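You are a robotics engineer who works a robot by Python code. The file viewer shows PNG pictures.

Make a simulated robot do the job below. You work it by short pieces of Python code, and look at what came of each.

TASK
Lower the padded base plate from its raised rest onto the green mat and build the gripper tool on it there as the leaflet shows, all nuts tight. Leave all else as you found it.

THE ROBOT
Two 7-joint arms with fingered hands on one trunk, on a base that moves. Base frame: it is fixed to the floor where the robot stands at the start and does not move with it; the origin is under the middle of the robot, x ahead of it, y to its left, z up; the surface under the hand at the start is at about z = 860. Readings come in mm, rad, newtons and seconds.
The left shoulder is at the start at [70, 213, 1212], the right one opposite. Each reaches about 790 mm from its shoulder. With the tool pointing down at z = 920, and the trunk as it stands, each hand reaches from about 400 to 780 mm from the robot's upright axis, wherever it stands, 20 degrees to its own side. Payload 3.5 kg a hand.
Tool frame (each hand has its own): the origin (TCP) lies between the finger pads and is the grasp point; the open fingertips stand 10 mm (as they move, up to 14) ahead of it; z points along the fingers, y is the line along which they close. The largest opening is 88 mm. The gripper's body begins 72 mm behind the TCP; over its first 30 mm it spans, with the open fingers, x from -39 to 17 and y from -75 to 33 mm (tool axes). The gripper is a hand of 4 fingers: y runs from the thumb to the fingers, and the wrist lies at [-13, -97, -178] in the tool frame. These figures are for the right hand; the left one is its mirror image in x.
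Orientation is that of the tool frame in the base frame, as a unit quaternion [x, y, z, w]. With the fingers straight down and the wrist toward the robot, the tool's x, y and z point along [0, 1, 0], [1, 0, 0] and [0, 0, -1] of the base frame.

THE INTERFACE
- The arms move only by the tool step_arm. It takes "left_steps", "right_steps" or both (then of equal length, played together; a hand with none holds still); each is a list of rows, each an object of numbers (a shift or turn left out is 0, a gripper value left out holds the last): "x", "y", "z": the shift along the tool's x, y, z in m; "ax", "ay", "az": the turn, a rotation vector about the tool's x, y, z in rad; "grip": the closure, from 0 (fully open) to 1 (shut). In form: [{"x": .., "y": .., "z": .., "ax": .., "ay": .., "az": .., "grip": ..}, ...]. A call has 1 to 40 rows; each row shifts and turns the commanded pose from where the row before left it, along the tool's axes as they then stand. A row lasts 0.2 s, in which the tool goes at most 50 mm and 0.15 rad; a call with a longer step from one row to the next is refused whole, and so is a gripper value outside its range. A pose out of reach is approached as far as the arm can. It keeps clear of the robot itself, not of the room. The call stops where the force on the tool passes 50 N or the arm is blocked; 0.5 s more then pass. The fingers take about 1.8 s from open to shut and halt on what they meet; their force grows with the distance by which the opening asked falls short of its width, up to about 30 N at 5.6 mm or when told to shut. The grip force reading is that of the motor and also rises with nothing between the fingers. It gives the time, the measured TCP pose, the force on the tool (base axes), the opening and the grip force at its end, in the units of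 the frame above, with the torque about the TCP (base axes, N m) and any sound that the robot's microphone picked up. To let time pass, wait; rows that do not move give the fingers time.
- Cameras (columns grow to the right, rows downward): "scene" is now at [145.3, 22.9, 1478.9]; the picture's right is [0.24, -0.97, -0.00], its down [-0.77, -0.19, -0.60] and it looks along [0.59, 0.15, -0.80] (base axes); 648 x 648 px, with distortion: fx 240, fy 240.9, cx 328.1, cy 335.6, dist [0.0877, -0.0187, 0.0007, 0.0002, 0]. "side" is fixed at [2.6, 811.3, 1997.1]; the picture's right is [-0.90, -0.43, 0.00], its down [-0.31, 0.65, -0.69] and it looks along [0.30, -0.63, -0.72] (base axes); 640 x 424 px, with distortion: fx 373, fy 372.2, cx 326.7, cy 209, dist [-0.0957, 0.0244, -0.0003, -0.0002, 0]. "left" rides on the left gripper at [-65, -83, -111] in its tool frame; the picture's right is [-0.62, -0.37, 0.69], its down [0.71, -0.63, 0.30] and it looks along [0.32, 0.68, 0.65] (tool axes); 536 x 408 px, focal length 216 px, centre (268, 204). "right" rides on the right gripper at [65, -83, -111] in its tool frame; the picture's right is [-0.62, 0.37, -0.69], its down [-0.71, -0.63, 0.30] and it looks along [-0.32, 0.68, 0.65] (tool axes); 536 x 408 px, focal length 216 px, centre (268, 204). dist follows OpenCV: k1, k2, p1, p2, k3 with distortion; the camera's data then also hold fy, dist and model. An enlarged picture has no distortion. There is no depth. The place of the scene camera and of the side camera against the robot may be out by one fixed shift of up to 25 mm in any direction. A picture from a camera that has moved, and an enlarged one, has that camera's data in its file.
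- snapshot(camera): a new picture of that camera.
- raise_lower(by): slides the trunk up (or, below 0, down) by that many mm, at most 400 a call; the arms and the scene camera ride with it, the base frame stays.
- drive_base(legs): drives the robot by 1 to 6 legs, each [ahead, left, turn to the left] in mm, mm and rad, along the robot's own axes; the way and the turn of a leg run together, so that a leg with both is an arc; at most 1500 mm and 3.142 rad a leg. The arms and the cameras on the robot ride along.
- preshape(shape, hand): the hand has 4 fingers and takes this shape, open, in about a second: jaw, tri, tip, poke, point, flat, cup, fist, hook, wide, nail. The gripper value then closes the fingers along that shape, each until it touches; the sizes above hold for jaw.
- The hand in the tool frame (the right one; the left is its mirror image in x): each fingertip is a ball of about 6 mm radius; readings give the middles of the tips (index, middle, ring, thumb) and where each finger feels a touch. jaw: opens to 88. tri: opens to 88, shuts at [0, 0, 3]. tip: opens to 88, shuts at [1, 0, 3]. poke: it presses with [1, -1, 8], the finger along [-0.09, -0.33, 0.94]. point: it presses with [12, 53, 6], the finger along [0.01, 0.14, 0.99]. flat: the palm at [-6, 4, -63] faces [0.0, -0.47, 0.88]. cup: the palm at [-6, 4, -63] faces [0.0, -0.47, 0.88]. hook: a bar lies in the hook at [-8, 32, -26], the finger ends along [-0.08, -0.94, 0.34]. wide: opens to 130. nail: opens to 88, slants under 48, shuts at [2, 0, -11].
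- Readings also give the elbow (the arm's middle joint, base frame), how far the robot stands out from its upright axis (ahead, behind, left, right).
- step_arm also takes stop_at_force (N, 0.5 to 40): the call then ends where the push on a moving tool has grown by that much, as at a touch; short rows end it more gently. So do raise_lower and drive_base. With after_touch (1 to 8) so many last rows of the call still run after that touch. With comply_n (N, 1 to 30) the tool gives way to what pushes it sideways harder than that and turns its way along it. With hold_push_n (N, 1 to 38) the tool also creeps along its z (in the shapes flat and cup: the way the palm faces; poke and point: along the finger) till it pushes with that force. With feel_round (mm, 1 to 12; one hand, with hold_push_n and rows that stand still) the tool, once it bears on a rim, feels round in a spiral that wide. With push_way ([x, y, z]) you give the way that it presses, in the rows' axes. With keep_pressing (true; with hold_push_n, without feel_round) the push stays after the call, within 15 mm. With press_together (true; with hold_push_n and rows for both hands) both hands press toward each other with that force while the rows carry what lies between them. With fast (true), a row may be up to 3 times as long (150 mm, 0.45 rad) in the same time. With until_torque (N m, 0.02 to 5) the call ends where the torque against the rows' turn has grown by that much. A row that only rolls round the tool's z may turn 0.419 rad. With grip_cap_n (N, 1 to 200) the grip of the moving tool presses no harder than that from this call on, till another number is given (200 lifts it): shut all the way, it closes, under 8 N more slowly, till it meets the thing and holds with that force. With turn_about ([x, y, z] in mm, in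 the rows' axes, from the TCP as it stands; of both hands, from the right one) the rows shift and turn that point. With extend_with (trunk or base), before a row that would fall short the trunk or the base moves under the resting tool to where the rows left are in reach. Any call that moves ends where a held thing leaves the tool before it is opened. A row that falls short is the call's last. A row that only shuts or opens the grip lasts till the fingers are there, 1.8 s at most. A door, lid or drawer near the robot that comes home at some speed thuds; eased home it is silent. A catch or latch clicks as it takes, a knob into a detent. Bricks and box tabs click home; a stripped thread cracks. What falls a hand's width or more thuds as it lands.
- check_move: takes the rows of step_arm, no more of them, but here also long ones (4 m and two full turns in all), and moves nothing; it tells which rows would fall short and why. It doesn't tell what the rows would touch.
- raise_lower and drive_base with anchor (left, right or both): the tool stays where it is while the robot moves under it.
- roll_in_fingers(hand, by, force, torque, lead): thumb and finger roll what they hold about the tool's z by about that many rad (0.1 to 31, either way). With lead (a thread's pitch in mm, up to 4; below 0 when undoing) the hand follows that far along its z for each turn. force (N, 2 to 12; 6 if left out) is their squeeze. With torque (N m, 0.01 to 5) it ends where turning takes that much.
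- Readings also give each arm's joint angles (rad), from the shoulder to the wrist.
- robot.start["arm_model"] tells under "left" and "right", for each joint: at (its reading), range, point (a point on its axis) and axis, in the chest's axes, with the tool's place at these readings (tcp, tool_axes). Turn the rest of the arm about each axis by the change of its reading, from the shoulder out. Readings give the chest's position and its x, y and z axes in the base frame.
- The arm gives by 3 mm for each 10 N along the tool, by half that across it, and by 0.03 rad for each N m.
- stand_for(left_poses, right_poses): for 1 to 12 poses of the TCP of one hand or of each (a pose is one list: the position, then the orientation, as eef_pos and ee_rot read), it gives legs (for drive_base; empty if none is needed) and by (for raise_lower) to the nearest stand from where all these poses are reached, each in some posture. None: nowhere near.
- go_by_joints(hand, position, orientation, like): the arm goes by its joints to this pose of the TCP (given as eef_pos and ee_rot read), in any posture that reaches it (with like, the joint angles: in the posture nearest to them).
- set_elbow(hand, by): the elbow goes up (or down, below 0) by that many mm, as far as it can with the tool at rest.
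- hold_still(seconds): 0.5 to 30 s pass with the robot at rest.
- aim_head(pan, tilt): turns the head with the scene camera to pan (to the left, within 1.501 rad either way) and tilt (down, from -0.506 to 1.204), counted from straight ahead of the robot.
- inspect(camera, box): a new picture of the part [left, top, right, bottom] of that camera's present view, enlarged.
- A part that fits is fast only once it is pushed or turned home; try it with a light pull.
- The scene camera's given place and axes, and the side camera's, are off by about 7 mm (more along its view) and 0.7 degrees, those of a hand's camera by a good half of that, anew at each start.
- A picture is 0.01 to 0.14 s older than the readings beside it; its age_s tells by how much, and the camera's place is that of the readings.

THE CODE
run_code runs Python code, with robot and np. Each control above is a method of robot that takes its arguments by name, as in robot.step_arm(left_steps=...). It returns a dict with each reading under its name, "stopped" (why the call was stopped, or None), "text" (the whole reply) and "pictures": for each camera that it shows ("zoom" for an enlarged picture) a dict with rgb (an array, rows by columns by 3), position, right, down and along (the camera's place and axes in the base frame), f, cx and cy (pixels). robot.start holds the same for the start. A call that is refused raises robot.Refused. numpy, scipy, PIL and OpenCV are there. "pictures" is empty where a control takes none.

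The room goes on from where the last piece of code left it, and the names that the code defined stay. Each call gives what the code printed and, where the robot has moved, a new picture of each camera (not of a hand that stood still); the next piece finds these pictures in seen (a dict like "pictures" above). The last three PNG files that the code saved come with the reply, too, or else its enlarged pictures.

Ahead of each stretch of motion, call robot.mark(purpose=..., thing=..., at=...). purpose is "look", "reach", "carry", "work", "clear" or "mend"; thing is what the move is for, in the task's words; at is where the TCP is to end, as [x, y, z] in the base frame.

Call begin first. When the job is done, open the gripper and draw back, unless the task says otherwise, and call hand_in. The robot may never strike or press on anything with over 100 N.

Request:
begin()

```text
The code runs in /workdir/runs/start0.
time: 0.0
left_eef_pos: [465.4, 315.1, 1201.9]
left_ee_rot: [0.707, 0.708, -0.001, -0.001]
left_ft_force: [-0.3, 0.3, -0.8]
left_moment: [-0.02, -0.02, -0.01]
left_grip_width: 87.5
left_gripper_force: 0.0
left_shape: jaw
left_fingertips: [[-5.1, 49.8, 2.2], [8.2, 50.2, 3.4], [22.4, 50.8, -0.3], [0.5, -50.1, 0.2]]
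left_joint angles: [2.808, -0.291, -0.887, 1.991, -0.906, -0.328, -0.042]
left_elbow: [181.0, 148.2, 1479.1]
right_eef_pos: [463.8, -114.9, 1201.8]
right_ee_rot: [0.707, 0.707, 0.0, 0.0]
right_ft_force: [0.0, 0.7, 0.1]
right_moment: [0.0, 0.02, 0.02]
right_grip_width: 87.6
right_gripper_force: 0.1
right_shape: jaw
right_fingertips: [[5.1, 49.0, 2.3], [-9.1, 49.9, 3.5], [-22.6, 49.5, -0.5], [0.2, -50.4, 0.6]]
right_joint angles: [2.833, 0.375, 0.841, 2.037, 0.906, -0.311, -0.017]
right_elbow: [173.5, -302.2, 1473.7]
trunk travel left (down, up): [-775.0, 65.0]
robot x, y, heading: [2.1, 0.6, 0.005]
stands out: [529.0, 265.0, 365.0, 371.0]
chest position: [3.1, -0.0, 1210.8]
chest axes: [[1.0, 0.0, -0.0024], [0.0, 1.0, -0.0001], [0.0024, 0.0001, 1.0]]
head pan, tilt: [0.243, 0.92]
at 0 s; pictures: scene, right, left, side
```

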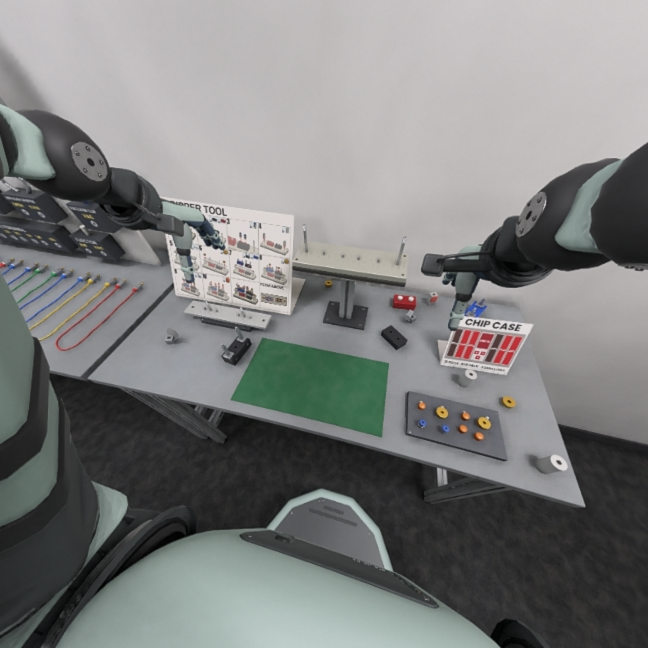

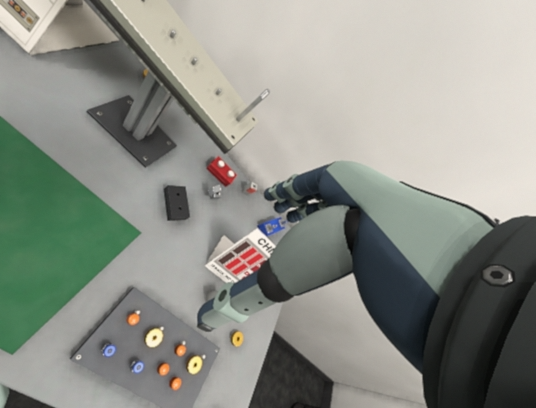

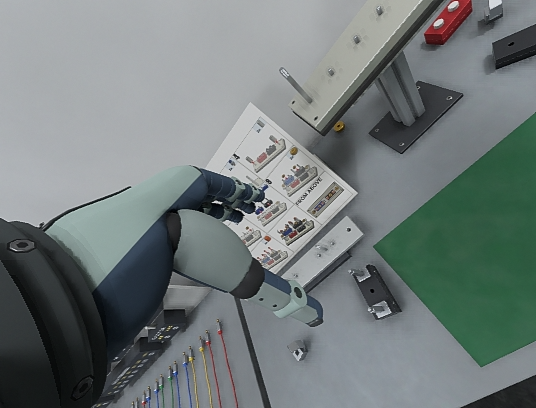

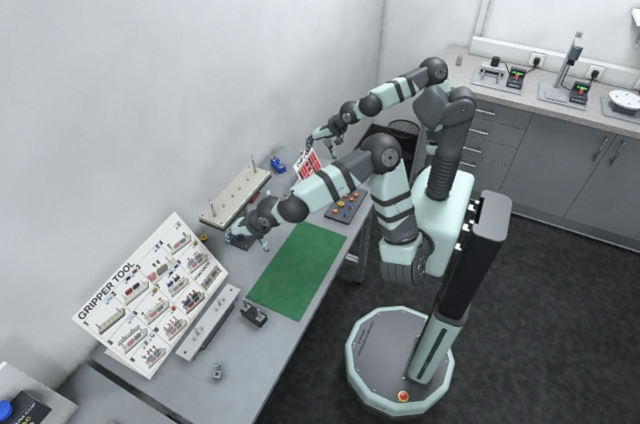

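```python
from PIL import Image
import os
print(os.getcwd())
def save(p,name):
    Image.fromarray(np.asarray(p['rgb']).astype('uint8')).save(name)
def zoom(cam,box,name=None):
    r=robot.inspect(camera=cam,box=box)
    p=r['pictures']['zoom']
    if name: save(p,name)
    return p
z1=zoom('side',[70,200,240,385],'z1.png')
z2=zoom('scene',[160,190,305,335],'z2.png')
z3=zoom('left',[200,95,365,300],'z3.png')
print({k:(v if k!='rgb' else v.shape) for k,v in z1.items()})
print(robot.start.keys())
```

```text
/workdir/runs/start0
{'position': array([   2.6,  811.3, 1997.1]), 'right': array([-0.9049, -0.4256,  0.    ]), 'down': array([-0.3064,  0.6514, -0.6941]), 'along': array([ 0.2954, -0.6281, -0.7199]), 'f': 799.0, 'cx': 705.8, 'cy': 20.0, 'age_s': 0.073, 'rgb': (422, 640, 3)}
dict_keys(['stopped', 'text', 'time', 'left_eef_pos', 'left_ee_rot', 'left_ft_force', 'left_moment', 'left_grip_width', 'left_gripper_force', 'left_shape', 'left_fingertips', 'left_joint angles', 'left_elbow', 'right_eef_pos', 'right_ee_rot', 'right_ft_force', 'right_moment', 'right_grip_width', 'right_gripper_force', 'right_shape', 'right_fingertips', 'right_joint angles', 'right_elbow', 'trunk travel left (down, up)', 'robot x, y, heading', 'stands out', 'chest position', 'chest axes', 'head pan, tilt', 'pictures', 'arm_model'])
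at 0 s; pictures: z1.png, z2.png, z3.png
```

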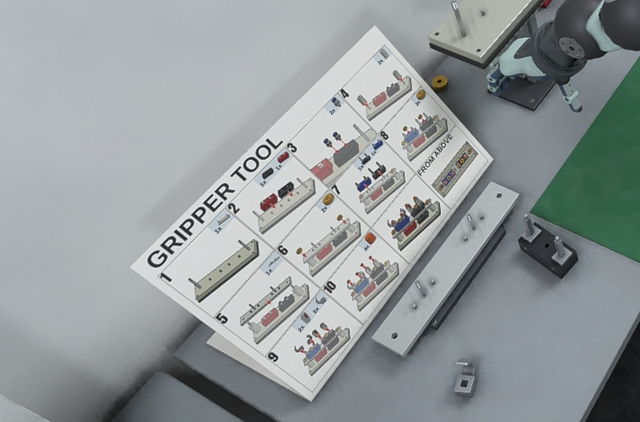

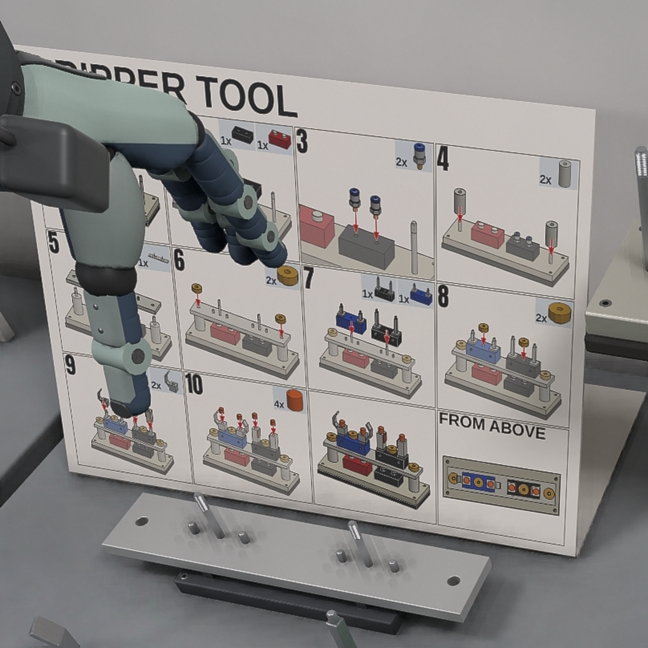

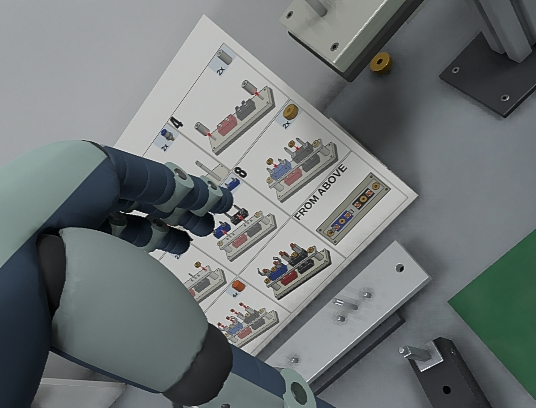

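```python
def zs(cam,boxes,name,cols=2):
    ims=[zoom(cam,b)['rgb'] for b in boxes]
    h=max(i.shape[0] for i in ims); w=max(i.shape[1] for i in ims)
    rows=(len(ims)+cols-1)//cols
    out=np.zeros((rows*h,cols*w,3),'uint8')
    for k,i in enumerate(ims):
        out[(k//cols)*h:(k//cols)*h+i.shape[0],(k%cols)*w:(k%cols)*w+i.shape[1]]=i
    Image.fromarray(out).save(name)
zs('scene',[[222,216,262,256],[255,218,295,258],[196,242,236,282],[226,246,266,286]],'a.png')
zs('scene',[[254,250,294,290],[170,265,210,305],[198,270,238,310],[226,274,266,314]],'b.png')
zs('scene',[[254,278,294,318],[170,240,210,280],[190,210,230,250],[160,205,200,245]],'c.png')
```

```text
at 0 s; pictures: a.png, b.png, c.png
```

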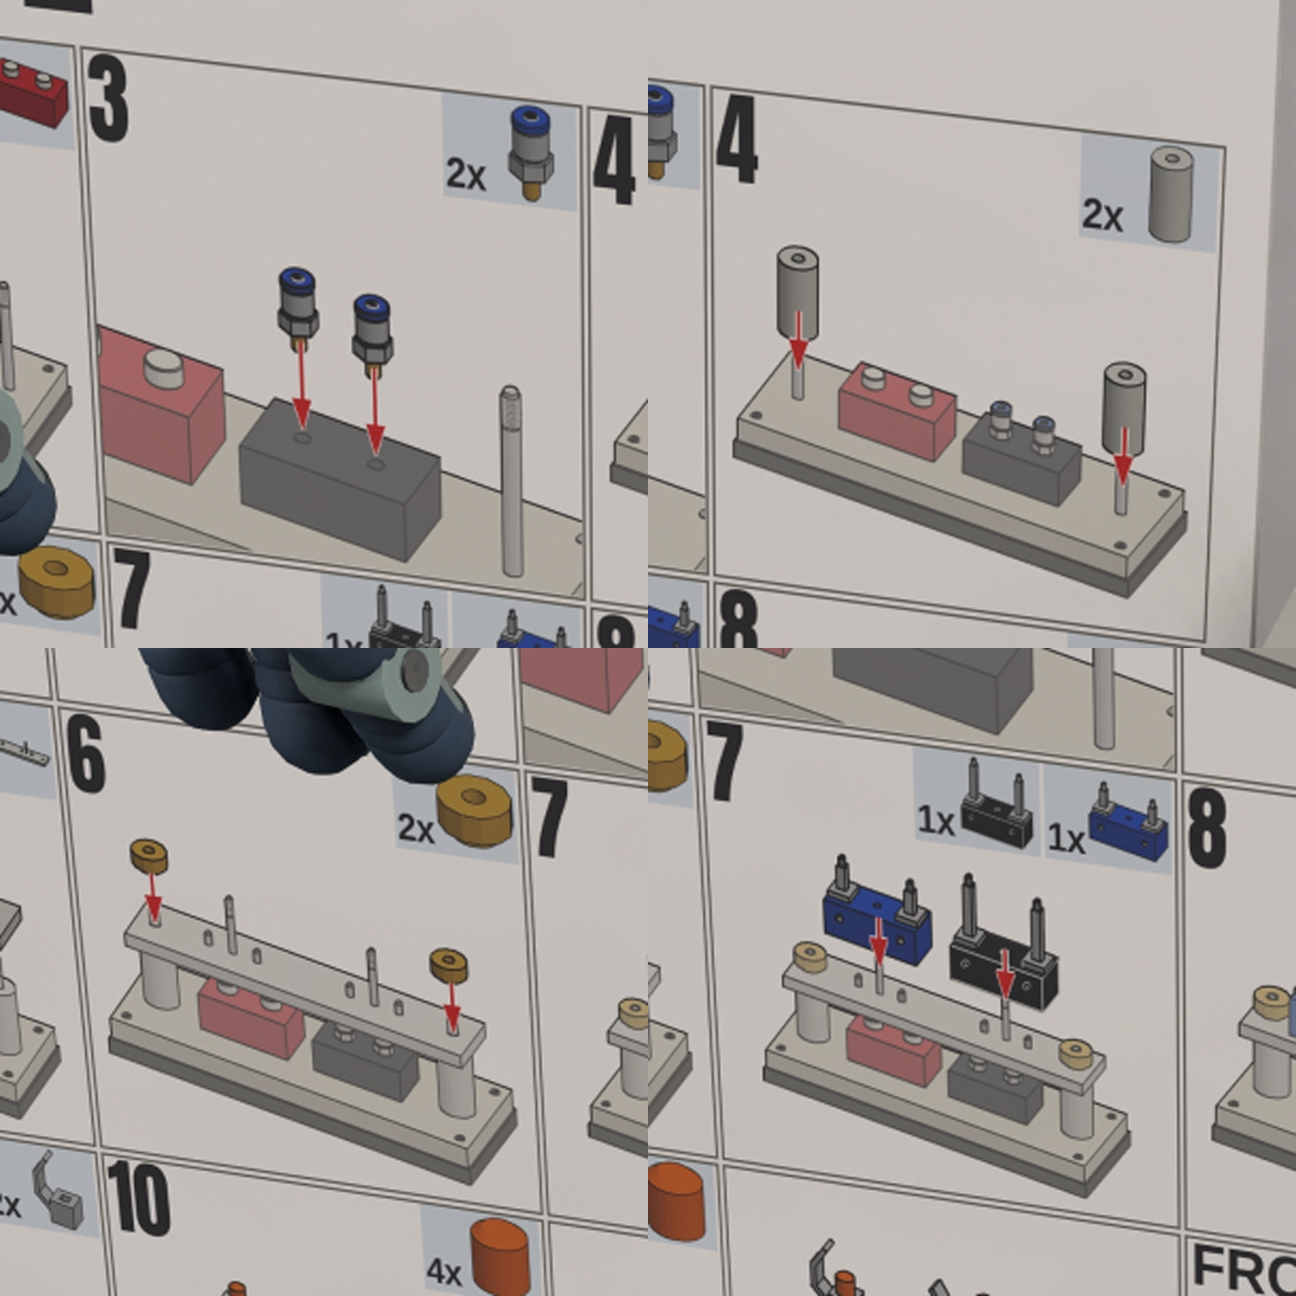

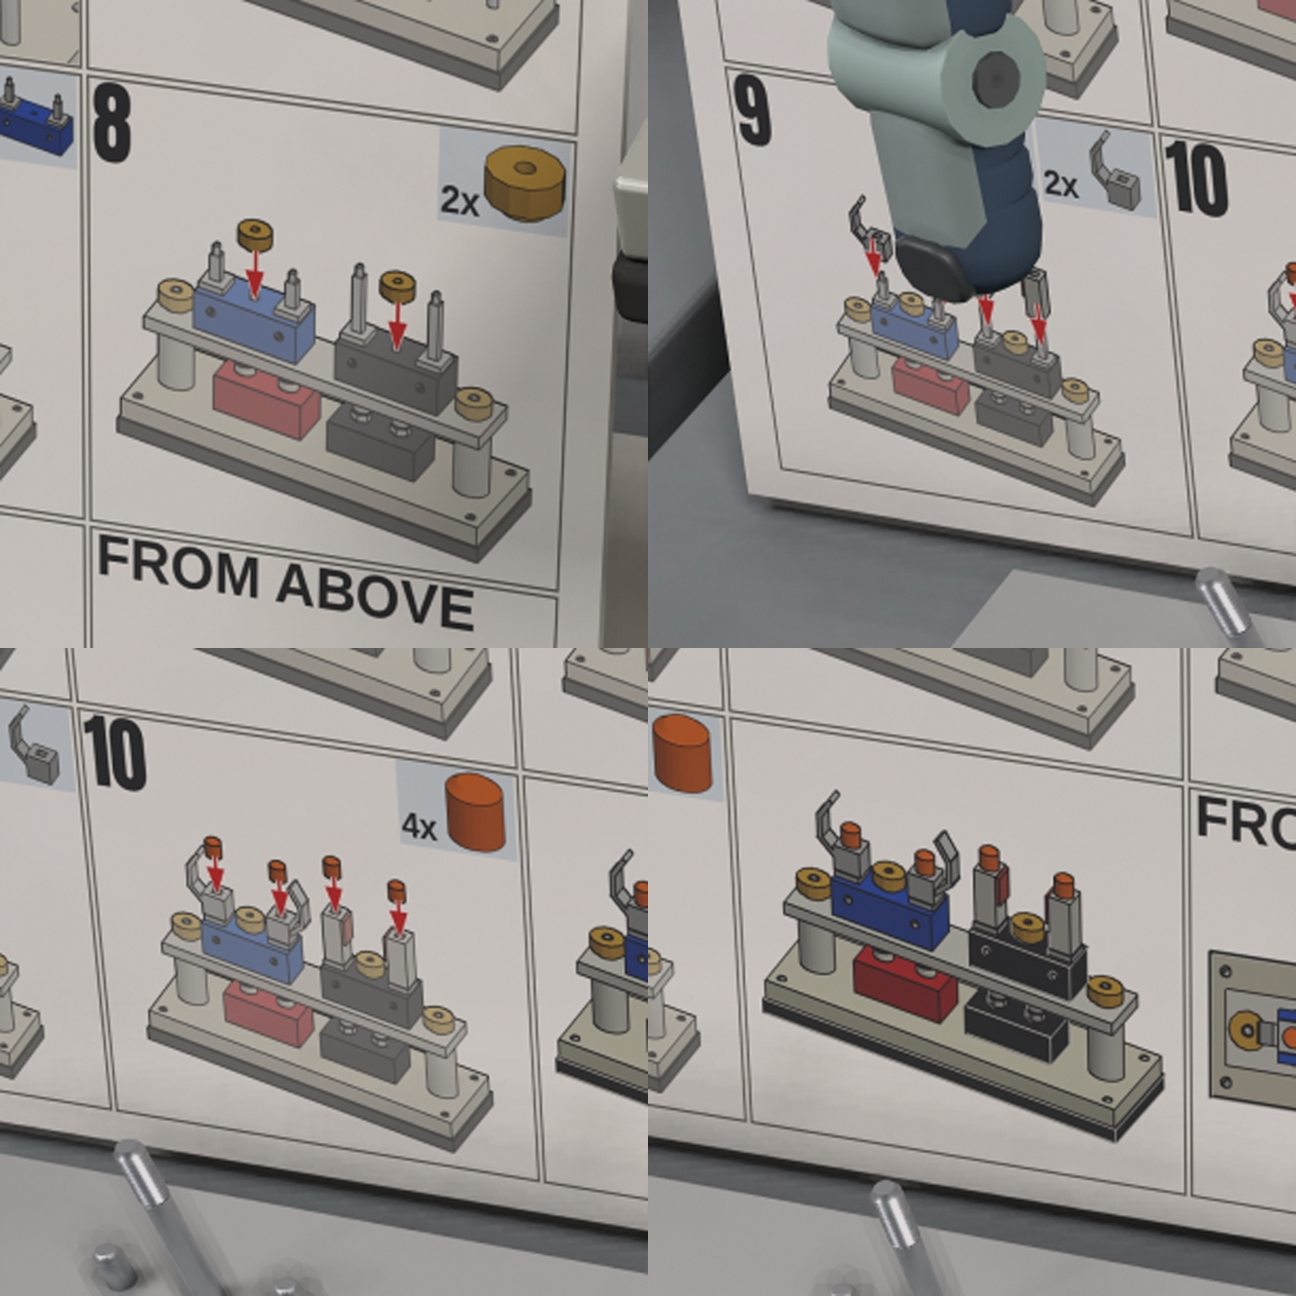

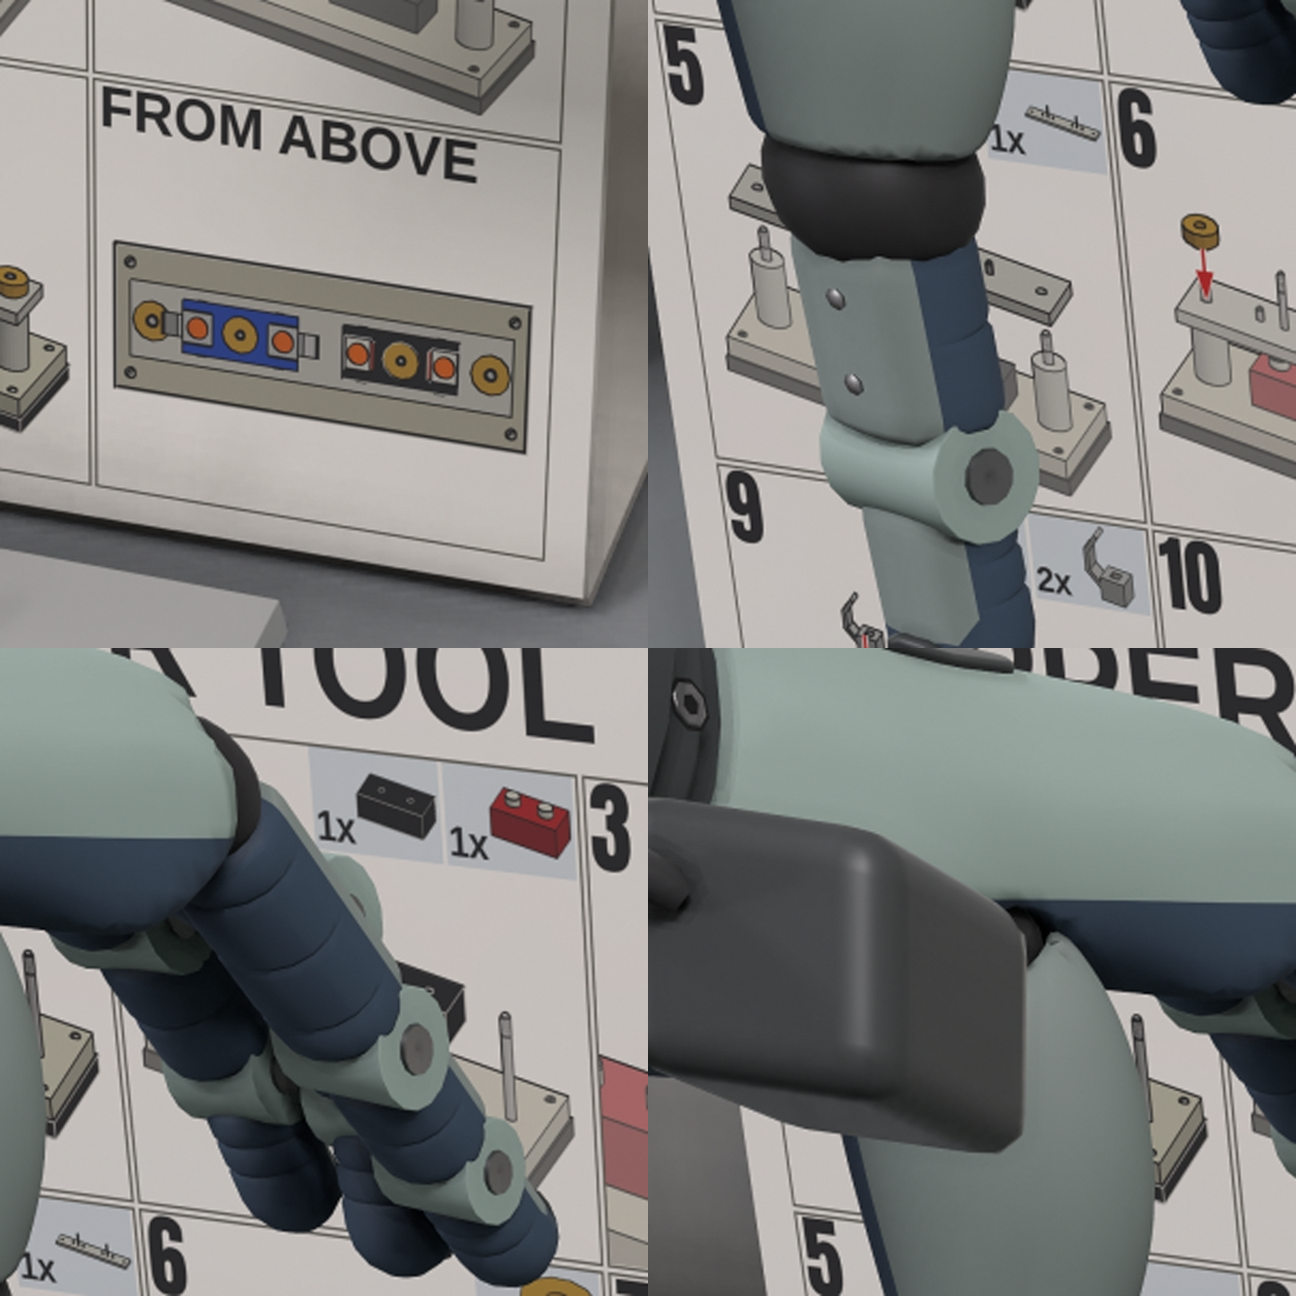

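```python
zs('side',[[80,285,150,350],[115,265,165,305],[105,315,160,365],[120,335,180,380]],'a.png')
zs('scene',[[290,215,420,345],[395,375,525,485],[370,270,500,400],[150,280,280,410]],'b.png')
zs('scene',[[400,385,460,445],[450,390,520,460],[385,280,445,340],[440,275,500,335]],'c.png')
```

```text
at 0 s; pictures: a.png, b.png, c.png
```

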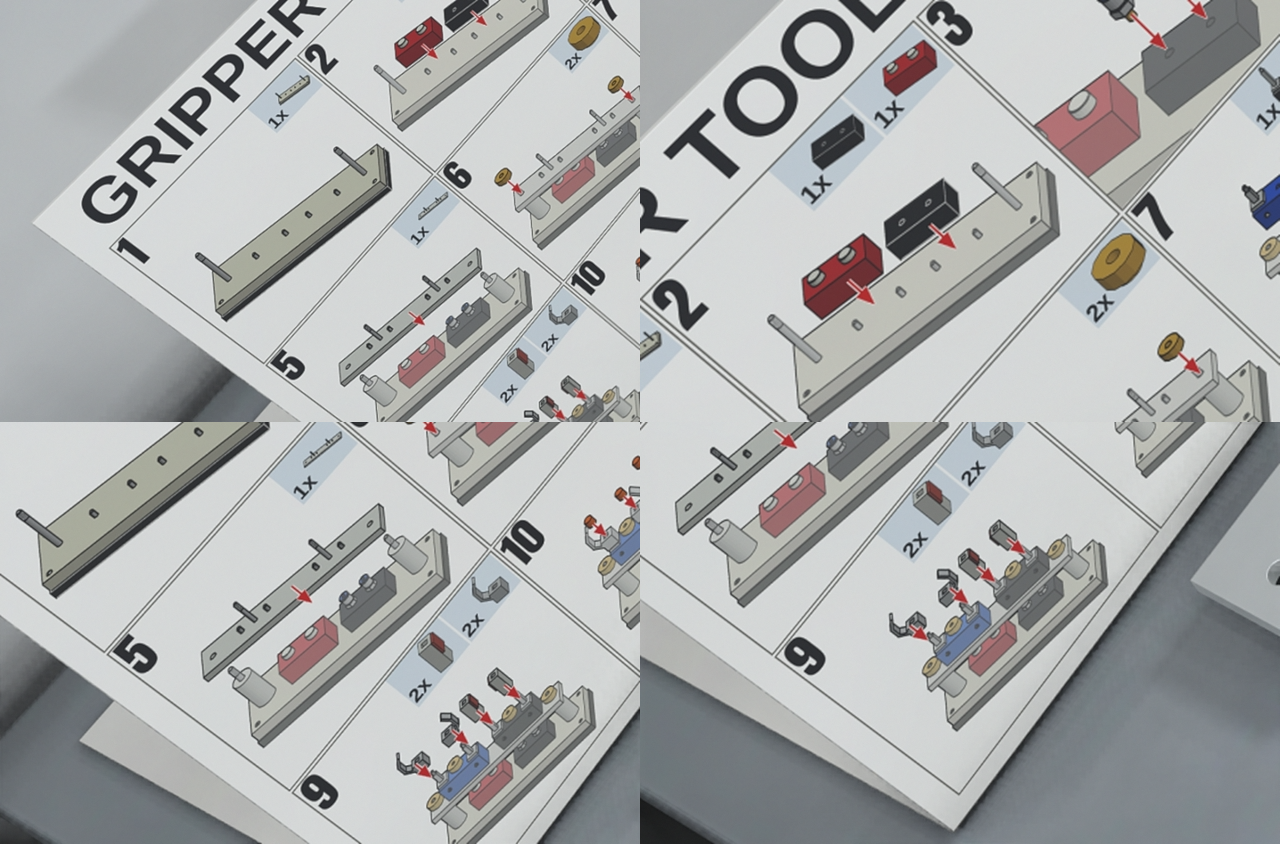

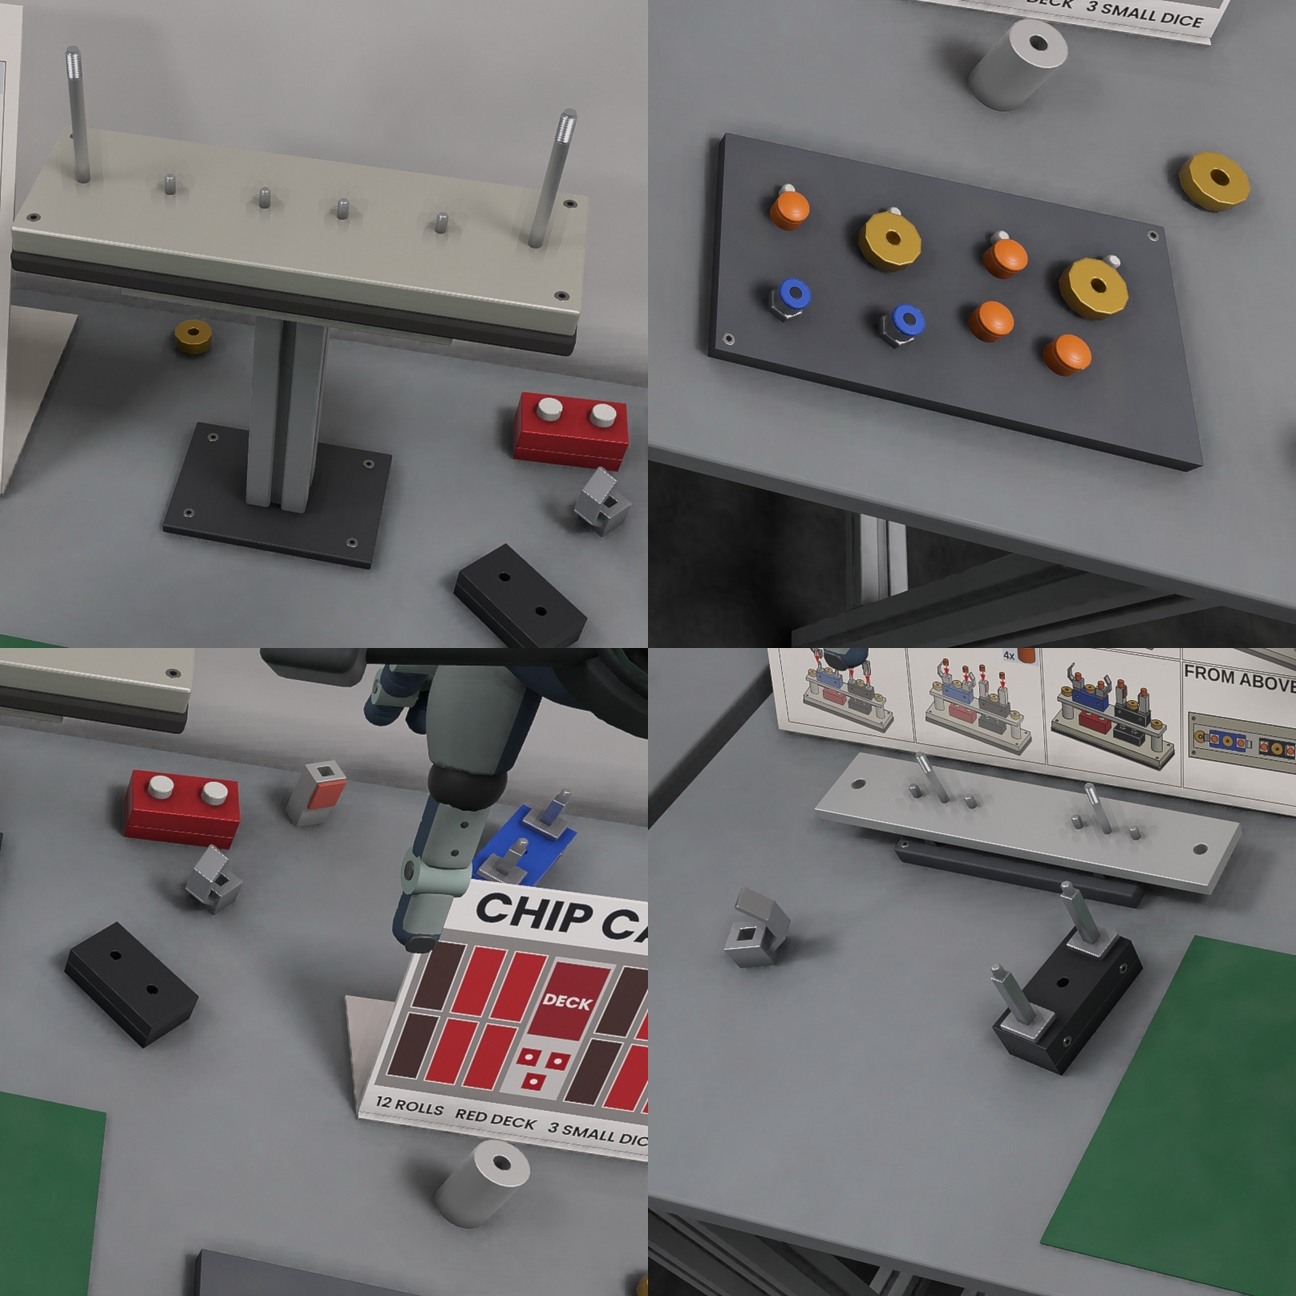

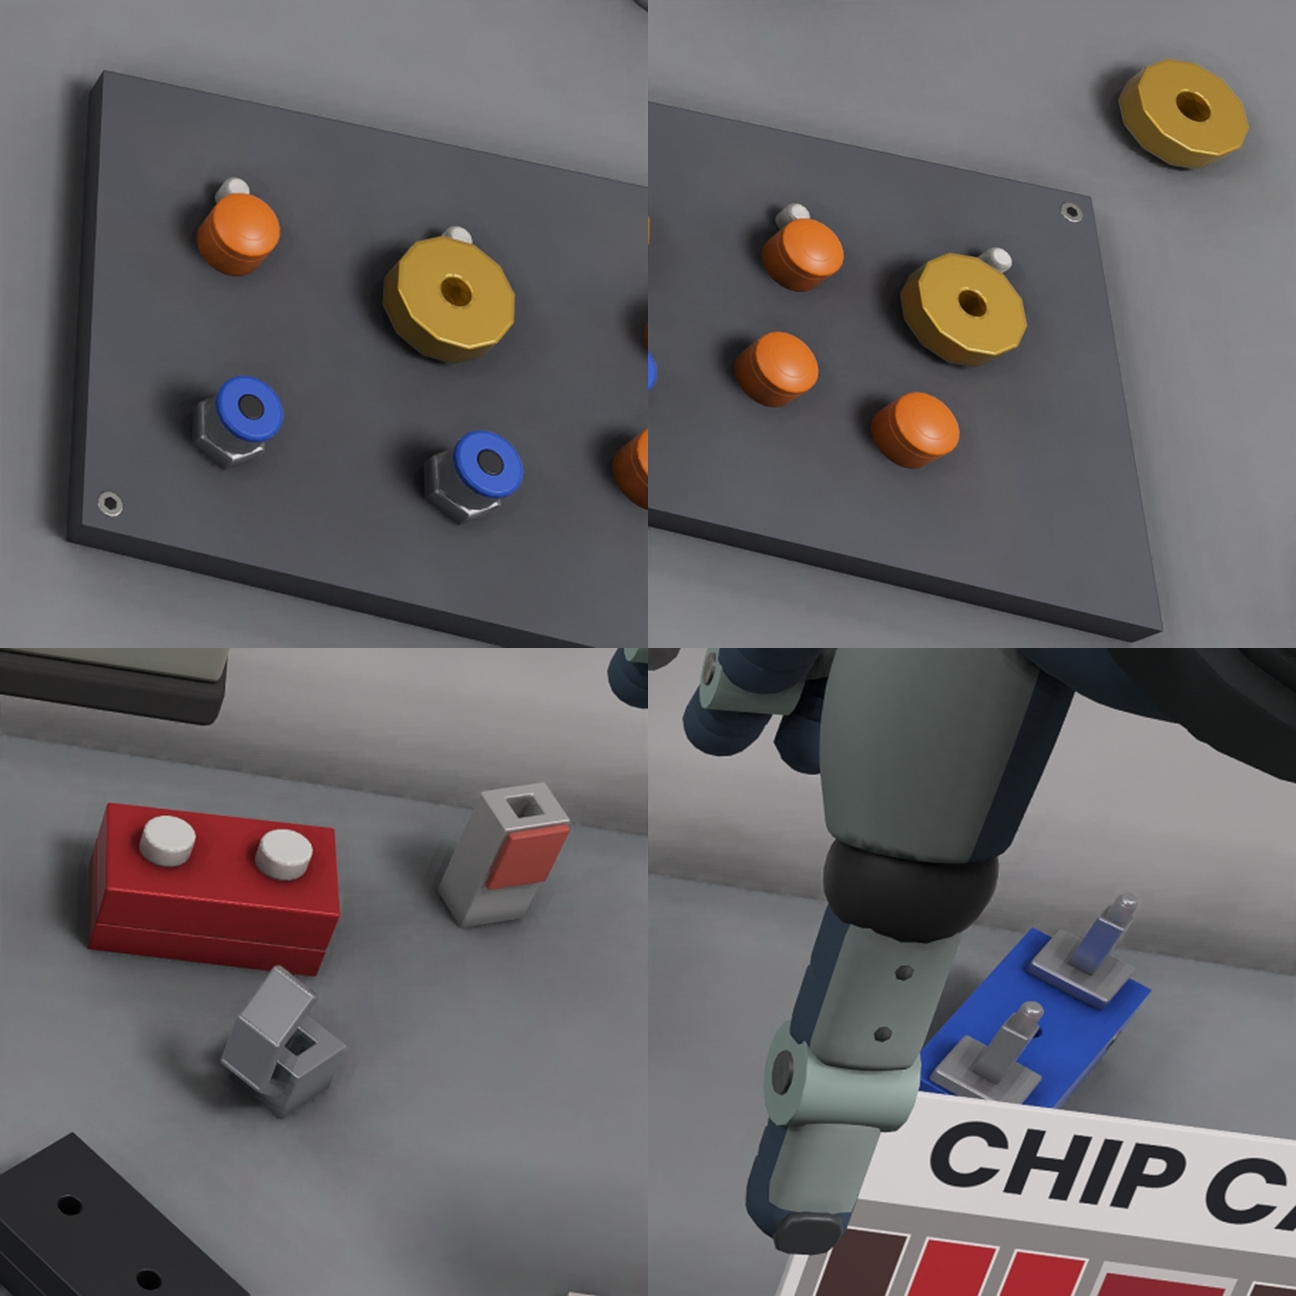

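```python
zs('side',[[240,130,340,200],[280,140,380,230],[180,150,290,250],[170,270,290,400]],'a.png')
zs('right',[[190,140,300,250],[60,270,260,408],[190,210,300,360],[70,40,220,190]],'b.png')
zs('scene',[[520,430,590,500],[460,280,540,360],[280,265,350,335],[90,300,200,400]],'c.png')
```

```text
at 0 s; pictures: a.png, b.png, c.png
```

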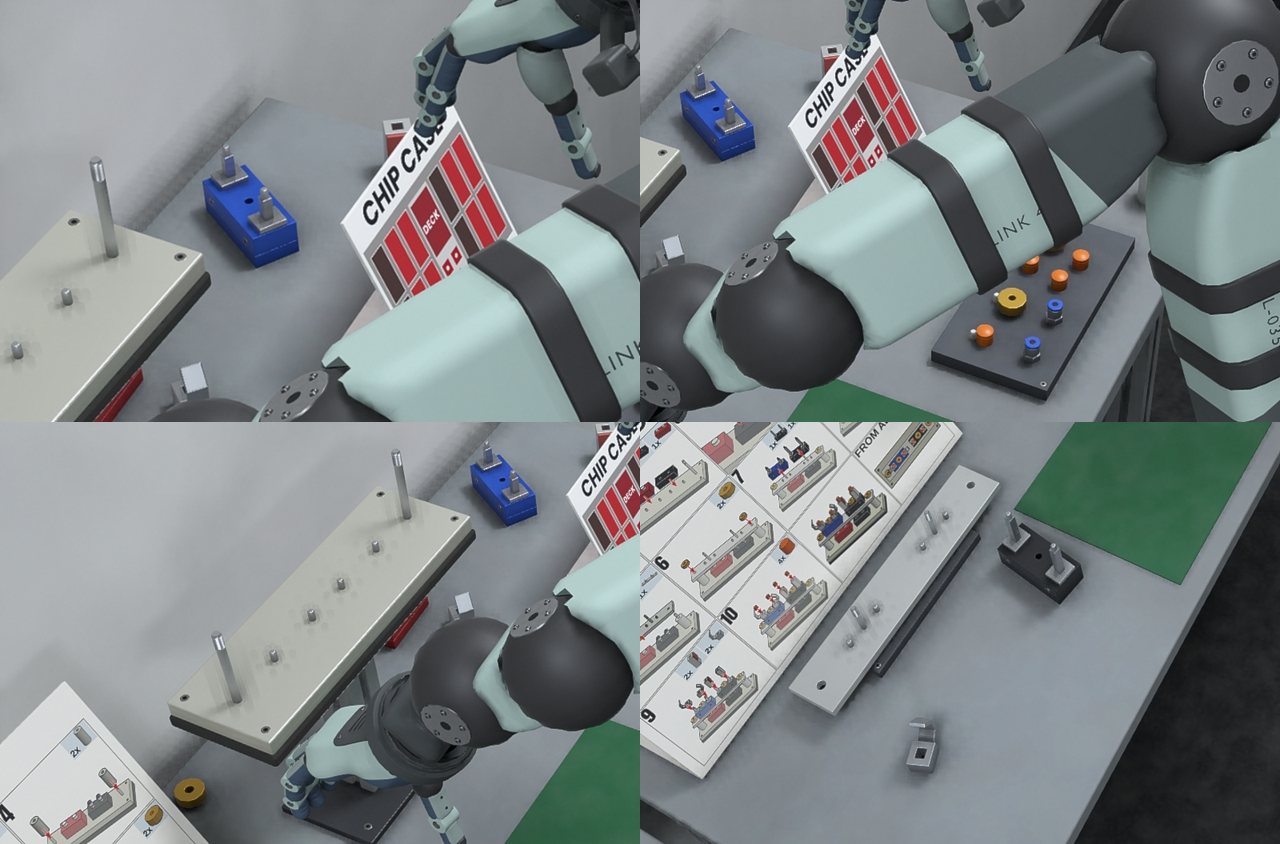

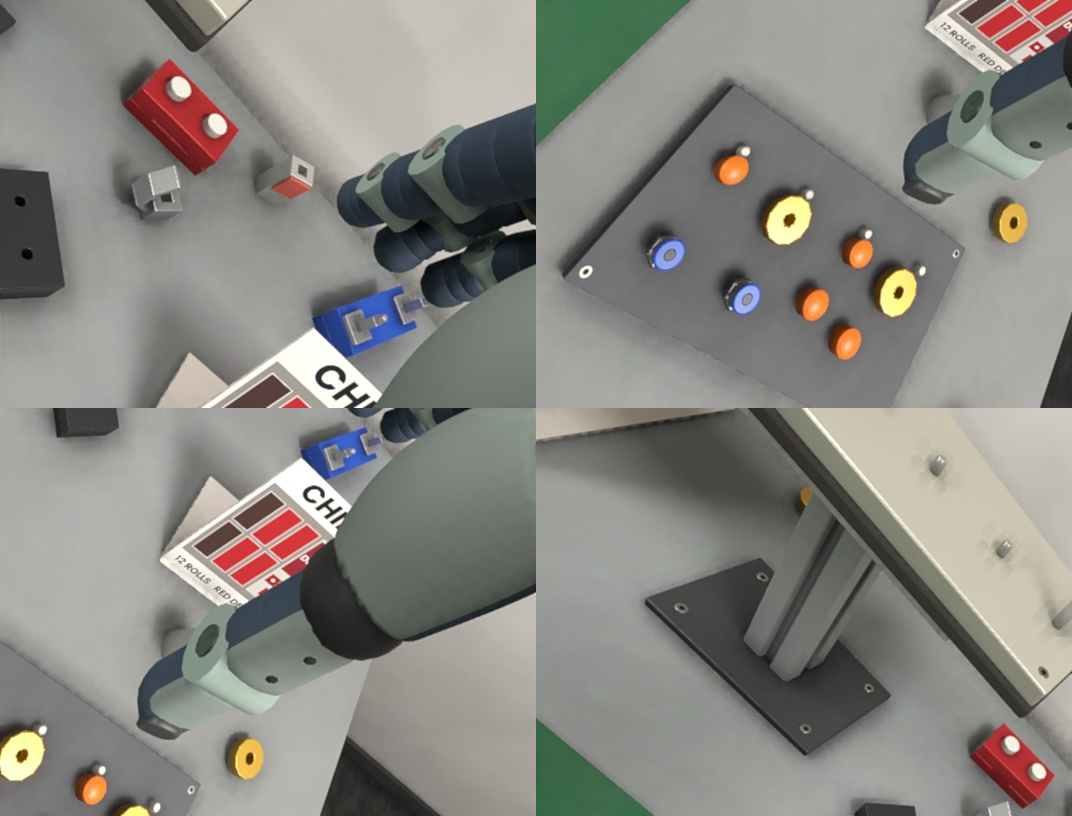

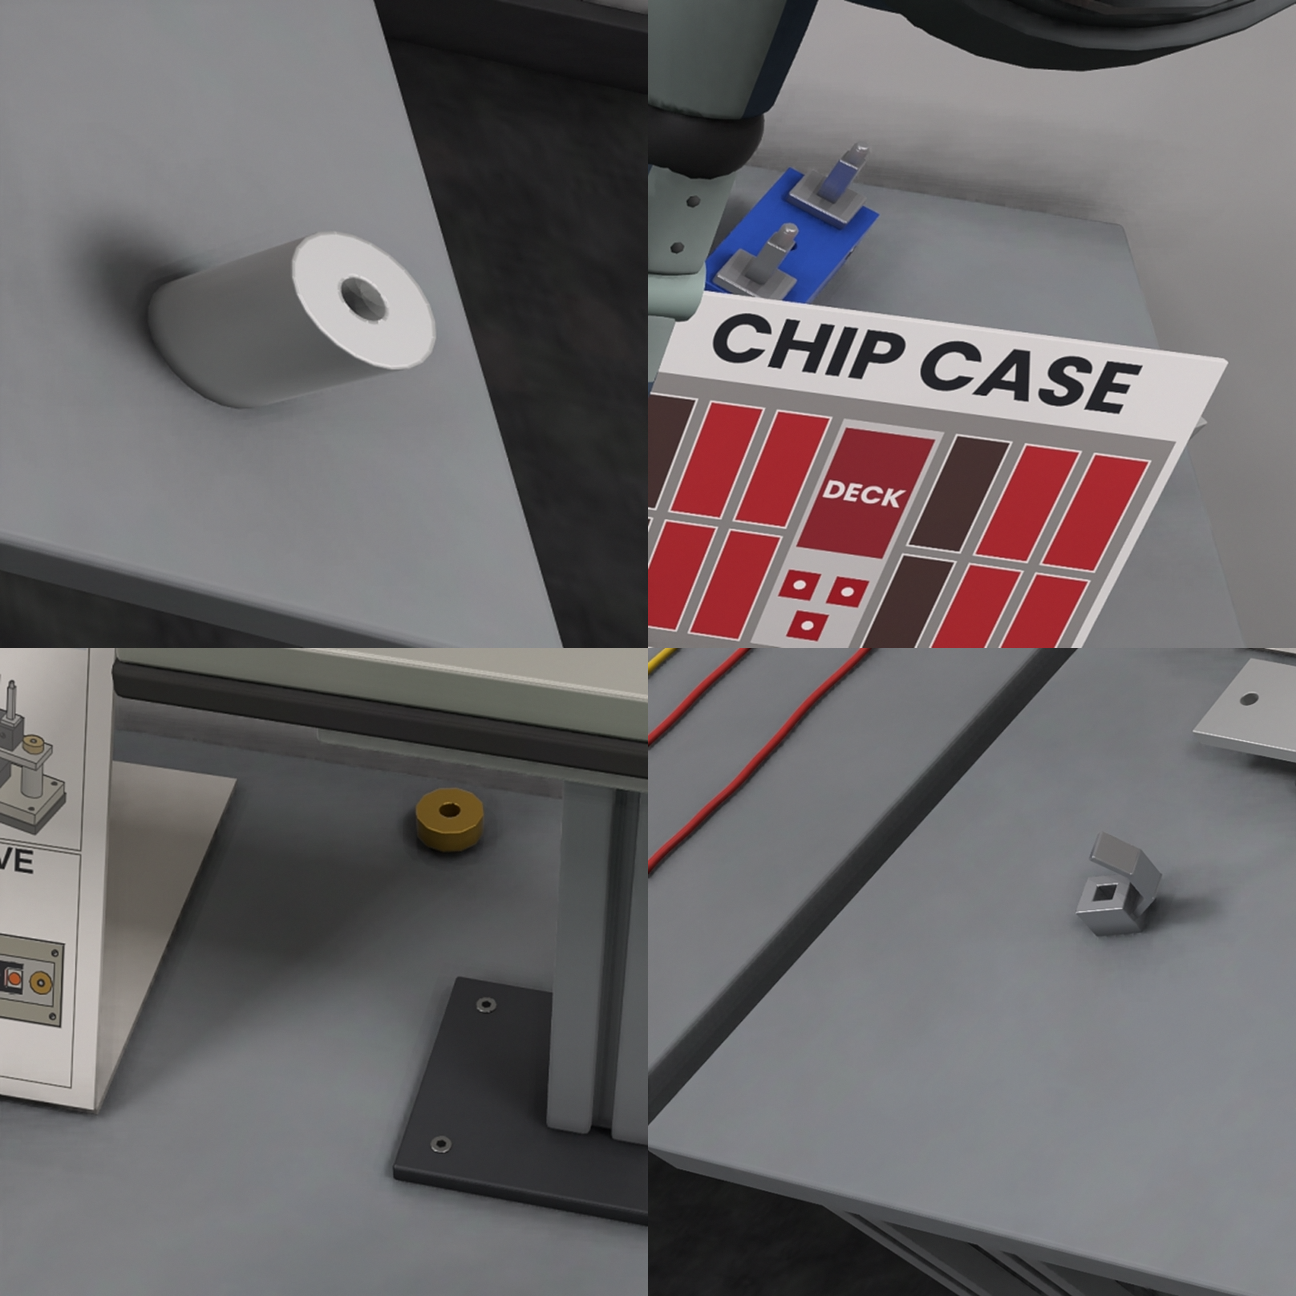

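```python
import cv2, pickle
from scipy.spatial.transform import Rotation as Rot
from scipy.optimize import least_squares
np.set_printoptions(precision=1,suppress=True,linewidth=160)
S=robot.start['pictures']
for k in S: print(k,{a:(b if a!='rgb' else b.shape) for a,b in S[k].items()})
def ray(p,u,v):
    if 'dist' in p and p['dist'] is not None:
        K=np.array([[p['f'],0,p['cx']],[0,p.get('fy',p['f']),p['cy']],[0,0,1.]])
        x,y=cv2.undistortPointsIter(np.array([[[u,v]]],float),K,np.array(p['dist'],float),None,None,(3,50,1e-9))[0,0]
    else:
        x,y=(u-p['cx'])/p['f'],(v-p['cy'])/p['f']
    d=np.array(p['along'])+x*np.array(p['right'])+y*np.array(p['down'])
    return np.array(p['position'],float),d/np.linalg.norm(d)
def onz(p,u,v,z):
    o,d=ray(p,u,v); return o+d*(z-o[2])/d[2]
def proj(p,X):
    X=np.atleast_2d(X)-p['position']
    c=np.stack([X@p['right'],X@p['down'],X@p['along']],1)
    if 'dist' in p and p['dist'] is not None:
        K=np.array([[p['f'],0,p['cx']],[0,p.get('fy',p['f']),p['cy']],[0,0,1.]])
        return cv2.projectPoints(c,np.zeros(3),np.zeros(3),K,np.array(p['dist'],float))[0][:,0]
    return np.stack([p['cx']+p['f']*c[:,0]/c[:,2],p['cy']+p['f']*c[:,1]/c[:,2]],1)
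def tri(obs):
    A=np.zeros((3,3));b=np.zeros(3);rs=[]
    for p,u,v in obs:
        o,d=ray(p,u,v);M=np.eye(3)-np.outer(d,d);A+=M;b+=M@o;rs.append((o,M))
    X=np.linalg.solve(A,b)
    return X,[round(float(np.linalg.norm(M@(X-o))),1) for o,M in rs]
sc=S['scene']
for n,(u,v,z) in dict(matFL=(262,338,860),matFR=(389,362,860),matNR=(382,436,860),matNL=(231,399,860),black=(393,336,880),red=(404,300,885),hookR=(410,316,870),padA=(433,298,880),blue=(478,309,880),sp1=(470,375,905),sp2=(556,462,905),nutR=(508,402,870),nutB=(329,283,870),trayNL=(406,433,870),trayFR=(498,411,870),blkG=(237,349,885),hookL=(171,337,870),beamL=(192,309,890),beamR=(263,320,890),tabNR=(585,506,860),tabNL=(88,378,860),tabFR=(520,305,860),chipL=(442,366,860),chipR=(508,376,860),leafR=(290,316,860),leafL=(176,296,860)).items():
    print(n,onz(sc,u,v,z))
print(tri([(sc,304,225),(S['left'],282,70),(S['side'],209,198)]))
print(tri([(sc,404,237),(S['right'],268,91),(S['side'],252,156)]))
print(tri([(sc,389,362),(S['right'],141,234),(S['side'],302,222)]))
print(tri([(sc,262,338),(S['left'],373,246),(S['side'],245,297)]))
print(robot.start['arm_model'])
```

```text
scene {'position': array([ 145.3,   22.9, 1478.9]), 'right': array([ 0.2, -1. , -0. ]), 'down': array([-0.8, -0.2, -0.6]), 'along': array([ 0.6,  0.1, -0.8]), 'f': 240.0, 'cx': 328.1, 'cy': 335.6, 'fy': 240.9, 'dist': array([ 0.1, -0. ,  0. ,  0. ,  0. ]), 'model': 'radial', 'age_s': 0.042, 'rgb': (648, 648, 3)}
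right {'position': array([ 380.2,  -48.3, 1313.6]), 'right': array([ 0.4, -0.6,  0.7]), 'down': array([-0.6, -0.7, -0.3]), 'along': array([ 0.7, -0.3, -0.7]), 'f': 216.5, 'cx': 268.0, 'cy': 204.0, 'age_s': 0.035, 'rgb': (408, 536, 3)}
left {'position': array([ 382.5,  248.6, 1313.6]), 'right': array([-0.4, -0.6, -0.7]), 'down': array([-0.6,  0.7, -0.3]), 'along': array([ 0.7,  0.3, -0.7]), 'f': 216.5, 'cx': 268.0, 'cy': 204.0, 'age_s': 0.033, 'rgb': (408, 536, 3)}
side {'position': array([   2.6,  811.3, 1997.1]), 'right': array([-0.9, -0.4,  0. ]), 'down': array([-0.3,  0.7, -0.7]), 'along': array([ 0.3, -0.6, -0.7]), 'f': 373.0, 'cx': 326.7, 'cy': 209.0, 'fy': 372.2, 'dist': array([-0.1,  0. , -0. , -0. ,  0. ]), 'model': 'radial', 'age_s': 0.073, 'rgb': (424, 640, 3)}
matFL [541.3 339.  860. ]
matFR [549.7 -62.8 860. ]
matNR [337.2 -63.8 860. ]
matNL [334.8 336.2 860. ]
black [633.7 -63.5 880. ]
red [795.7 -86.  885. ]
hookR [ 740.1 -112.6  870. ]
padA [ 833.8 -182.6  880. ]
blue [ 813.  -322.1  880. ]
sp1 [ 532.7 -261.2  905. ]
sp2 [ 367.  -401.4  905. ]
nutR [ 499.4 -359.4  870. ]
nutB [837.6 191.5 870. ]
trayNL [ 355.5 -117.   870. ]
trayFR [ 468.2 -331.9  870. ]
blkG [470.4 380.6 885. ]
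hookL [472.7 602.4 870. ]
beamL [578.  589.7 890. ]
beamR [589.8 349.4 890. ]
tabNR [ 312.6 -462.9  860. ]
tabNL [306.3 732.6 860. ]
tabFR [ 885.8 -467.1  860. ]
chipL [ 573.8 -211.   860. ]
chipR [ 585.6 -380.4  860. ]
leafR [651.7 284.  860. ]
leafL [642.7 706.6 860. ]
(array([ 691.7,  210.3, 1169.2]), [9.0, 9.7, 9.8])
(array([ 693.4,  -29.2, 1166.8]), [8.2, 7.1, 7.4])
(array([532.4, -65.8, 871.9]), [9.5, 6.4, 8.0])
(array([539.8, 326.8, 869.1]), [8.7, 10.3, 2.6])
{'left': {'at': [2.80806, -0.29199, -0.8861, 1.9916, -0.90617, -0.3283, -0.04259], 'range': [[-1.15192, 2.96706], [-0.40143, 2.56563], [-2.56563, 2.56563], [0.03491, 2.51327], [-1.46608, 1.46608], [-2.00713, 2.00713], [-3.00197, 3.00197]], 'point': [[67.1, 145.3, 0.3], [67.1, 212.8, 0.3], [94.6, 187.3, 80.5], [178.3, 149.3, 267.7], [301.9, 326.5, 210.8], [361.9, 327.5, 170.4], [395.1, 327.5, 126.6]], 'axis': [[0.0, -1.0, -0.0001], [-0.9457, 0.0, 0.3251], [-0.3113, 0.288, -0.9056], [-0.6734, 0.6056, 0.424], [0.5581, 0.0402, 0.8288], [0.0337, -0.9991, 0.0258], [-0.6049, 0.0001, 0.7963]], 'slides': [False, False, False, False, False, False, False], 'tcp': [459.4, 314.9, -7.1], 'tool_axes': [[0.0002, 1.0, 0.0], [1.0, -0.0002, 0.0039], [0.0039, 0.0, -1.0]]}, 'right': {'at': [2.83319, 0.37507, 0.84073, 2.03628, 0.90583, -0.31084, -0.01693], 'range': [[-1.15192, 2.96706], [-0.40143, 2.56563], [-2.56563, 2.56563], [0.03491, 2.51327], [-1.46608, 1.46608], [-2.00713, 2.00713], [-3.00197, 3.00197]], 'point': [[67.1, -145.5, 0.3], [67.1, -213.0, 0.3], [91.9, -245.4, 78.9], [170.6, -301.1, 263.8], [301.5, -127.8, 211.0], [360.7, -128.1, 169.6], [394.0, -128.1, 125.8]], 'axis': [[0.0, -1.0, -0.0001], [0.9535, 0.0, -0.3013], [0.2803, -0.3664, 0.8872], [-0.6369, 0.6206, 0.4575], [-0.5729, 0.0162, -0.8195], [-0.0131, -0.9999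, -0.0107], [0.605, 0.0006, -0.7962]], 'slides': [False, False, False, False, False, False, False], 'tcp': [458.3, -115.4, -7.8], 'tool_axes': [[-0.0005, 1.0, 0.0004], [1.0, 0.0005, 0.004], [0.004, 0.0004, -1.0]]}}
at 0 s; pictures: none, as the robot has not moved
```

```python
import time
from PIL import ImageDraw
CUR={k:S[k] for k in S}
def fresh(cams=('scene','left','right','side')):
    for c in cams:
        CUR[c]=robot.snapshot(camera=c)['pictures'][c]
def tile(cam,uv,half,T=320):
    p=CUR[cam]; H,W=p['rgb'].shape[:2]
    u,v=uv
    hb=max(half*1.1,half+2)
    box=[max(0,u-hb),max(0,v-hb),min(W,u+hb),min(H,v+hb)]
    z=zoom(cam,[int(box[0]),int(box[1]),int(np.ceil(box[2])),int(np.ceil(box[3]))])
    o,d=ray(p,u,v)
    c=proj(z,o+d*500)[0]
    s=(T/(2*half))*p['f']/z['f']
    A=np.array([[s,0,T/2-s*c[0]+0.5*s-0.5],[0,s,T/2-s*c[1]+0.5*s-0.5]])
    im=cv2.warpAffine(z['rgb'],A,(T,T),flags=cv2.INTER_CUBIC)
    t=dict(z); t.update(rgb=im,f=z['f']*s,cx=T/2+s*(z['cx']-c[0]),cy=T/2+s*(z['cy']-c[1]),cam=cam)
    return t
MT={}
def montage(tiles,name,cols=4,labels=None):
    T=tiles[0]['rgb'].shape[0]
    rows=(len(tiles)+cols-1)//cols
    out=np.zeros((rows*T,cols*T,3),'uint8')
    for k,t in enumerate(tiles):
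        out[(k//cols)*T:(k//cols+1)*T,(k%cols)*T:(k%cols+1)*T]=t['rgb']
    im=Image.fromarray(out);dr=ImageDraw.Draw(im)
    for k,t in enumerate(tiles):
        dr.text(((k%cols)*T+3,(k//cols)*T+3),(labels[k] if labels else '')+' '+t.get('cam',''),fill=(255,255,0))
    im.save(name); MT[name]=(tiles,cols,T)
def ob(name,U,V):
    tiles,cols,T=MT[name]
    k=int(V//T)*cols+int(U//T)
    return (tiles[k],U%T,V%T)
L={'scene':[(297,259),(403,275),(405,256),(304,226),(404,238),(328,318),(361,324),(364,308),(409,432),(497,421),(262,338),(389,362),(382,436),(231,399),(263,320),(192,309)],
'left':[(304,125),(293,107),(282,70),(377,132),(401,149),(455,96),(373,246),(481,366),(350,233),(375,291),(437,23),(452,7)],
'right':[(232,138),(250,118),(268,91),(97,114),(143,158),(168,143),(141,234),(12,354),(78,357),(219,351),(153,337),(196,363),(221,165),(227,174)],
'side':[(210,198),(252,156),(202,215),(219,222),(248,166),(267,172),(245,297),(297,222),(346,237),(295,323),(231,290),(187,352),(347,218),(252,313)]}
for c in L:
    montage([tile(c,uv,12) for uv in L[c]],c+'.png',labels=[str(uv) for uv in L[c]])
os.rename('side.png','side_.txt')
```

```text
at 0 s; pictures: scene.png, left.png, right.png
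```

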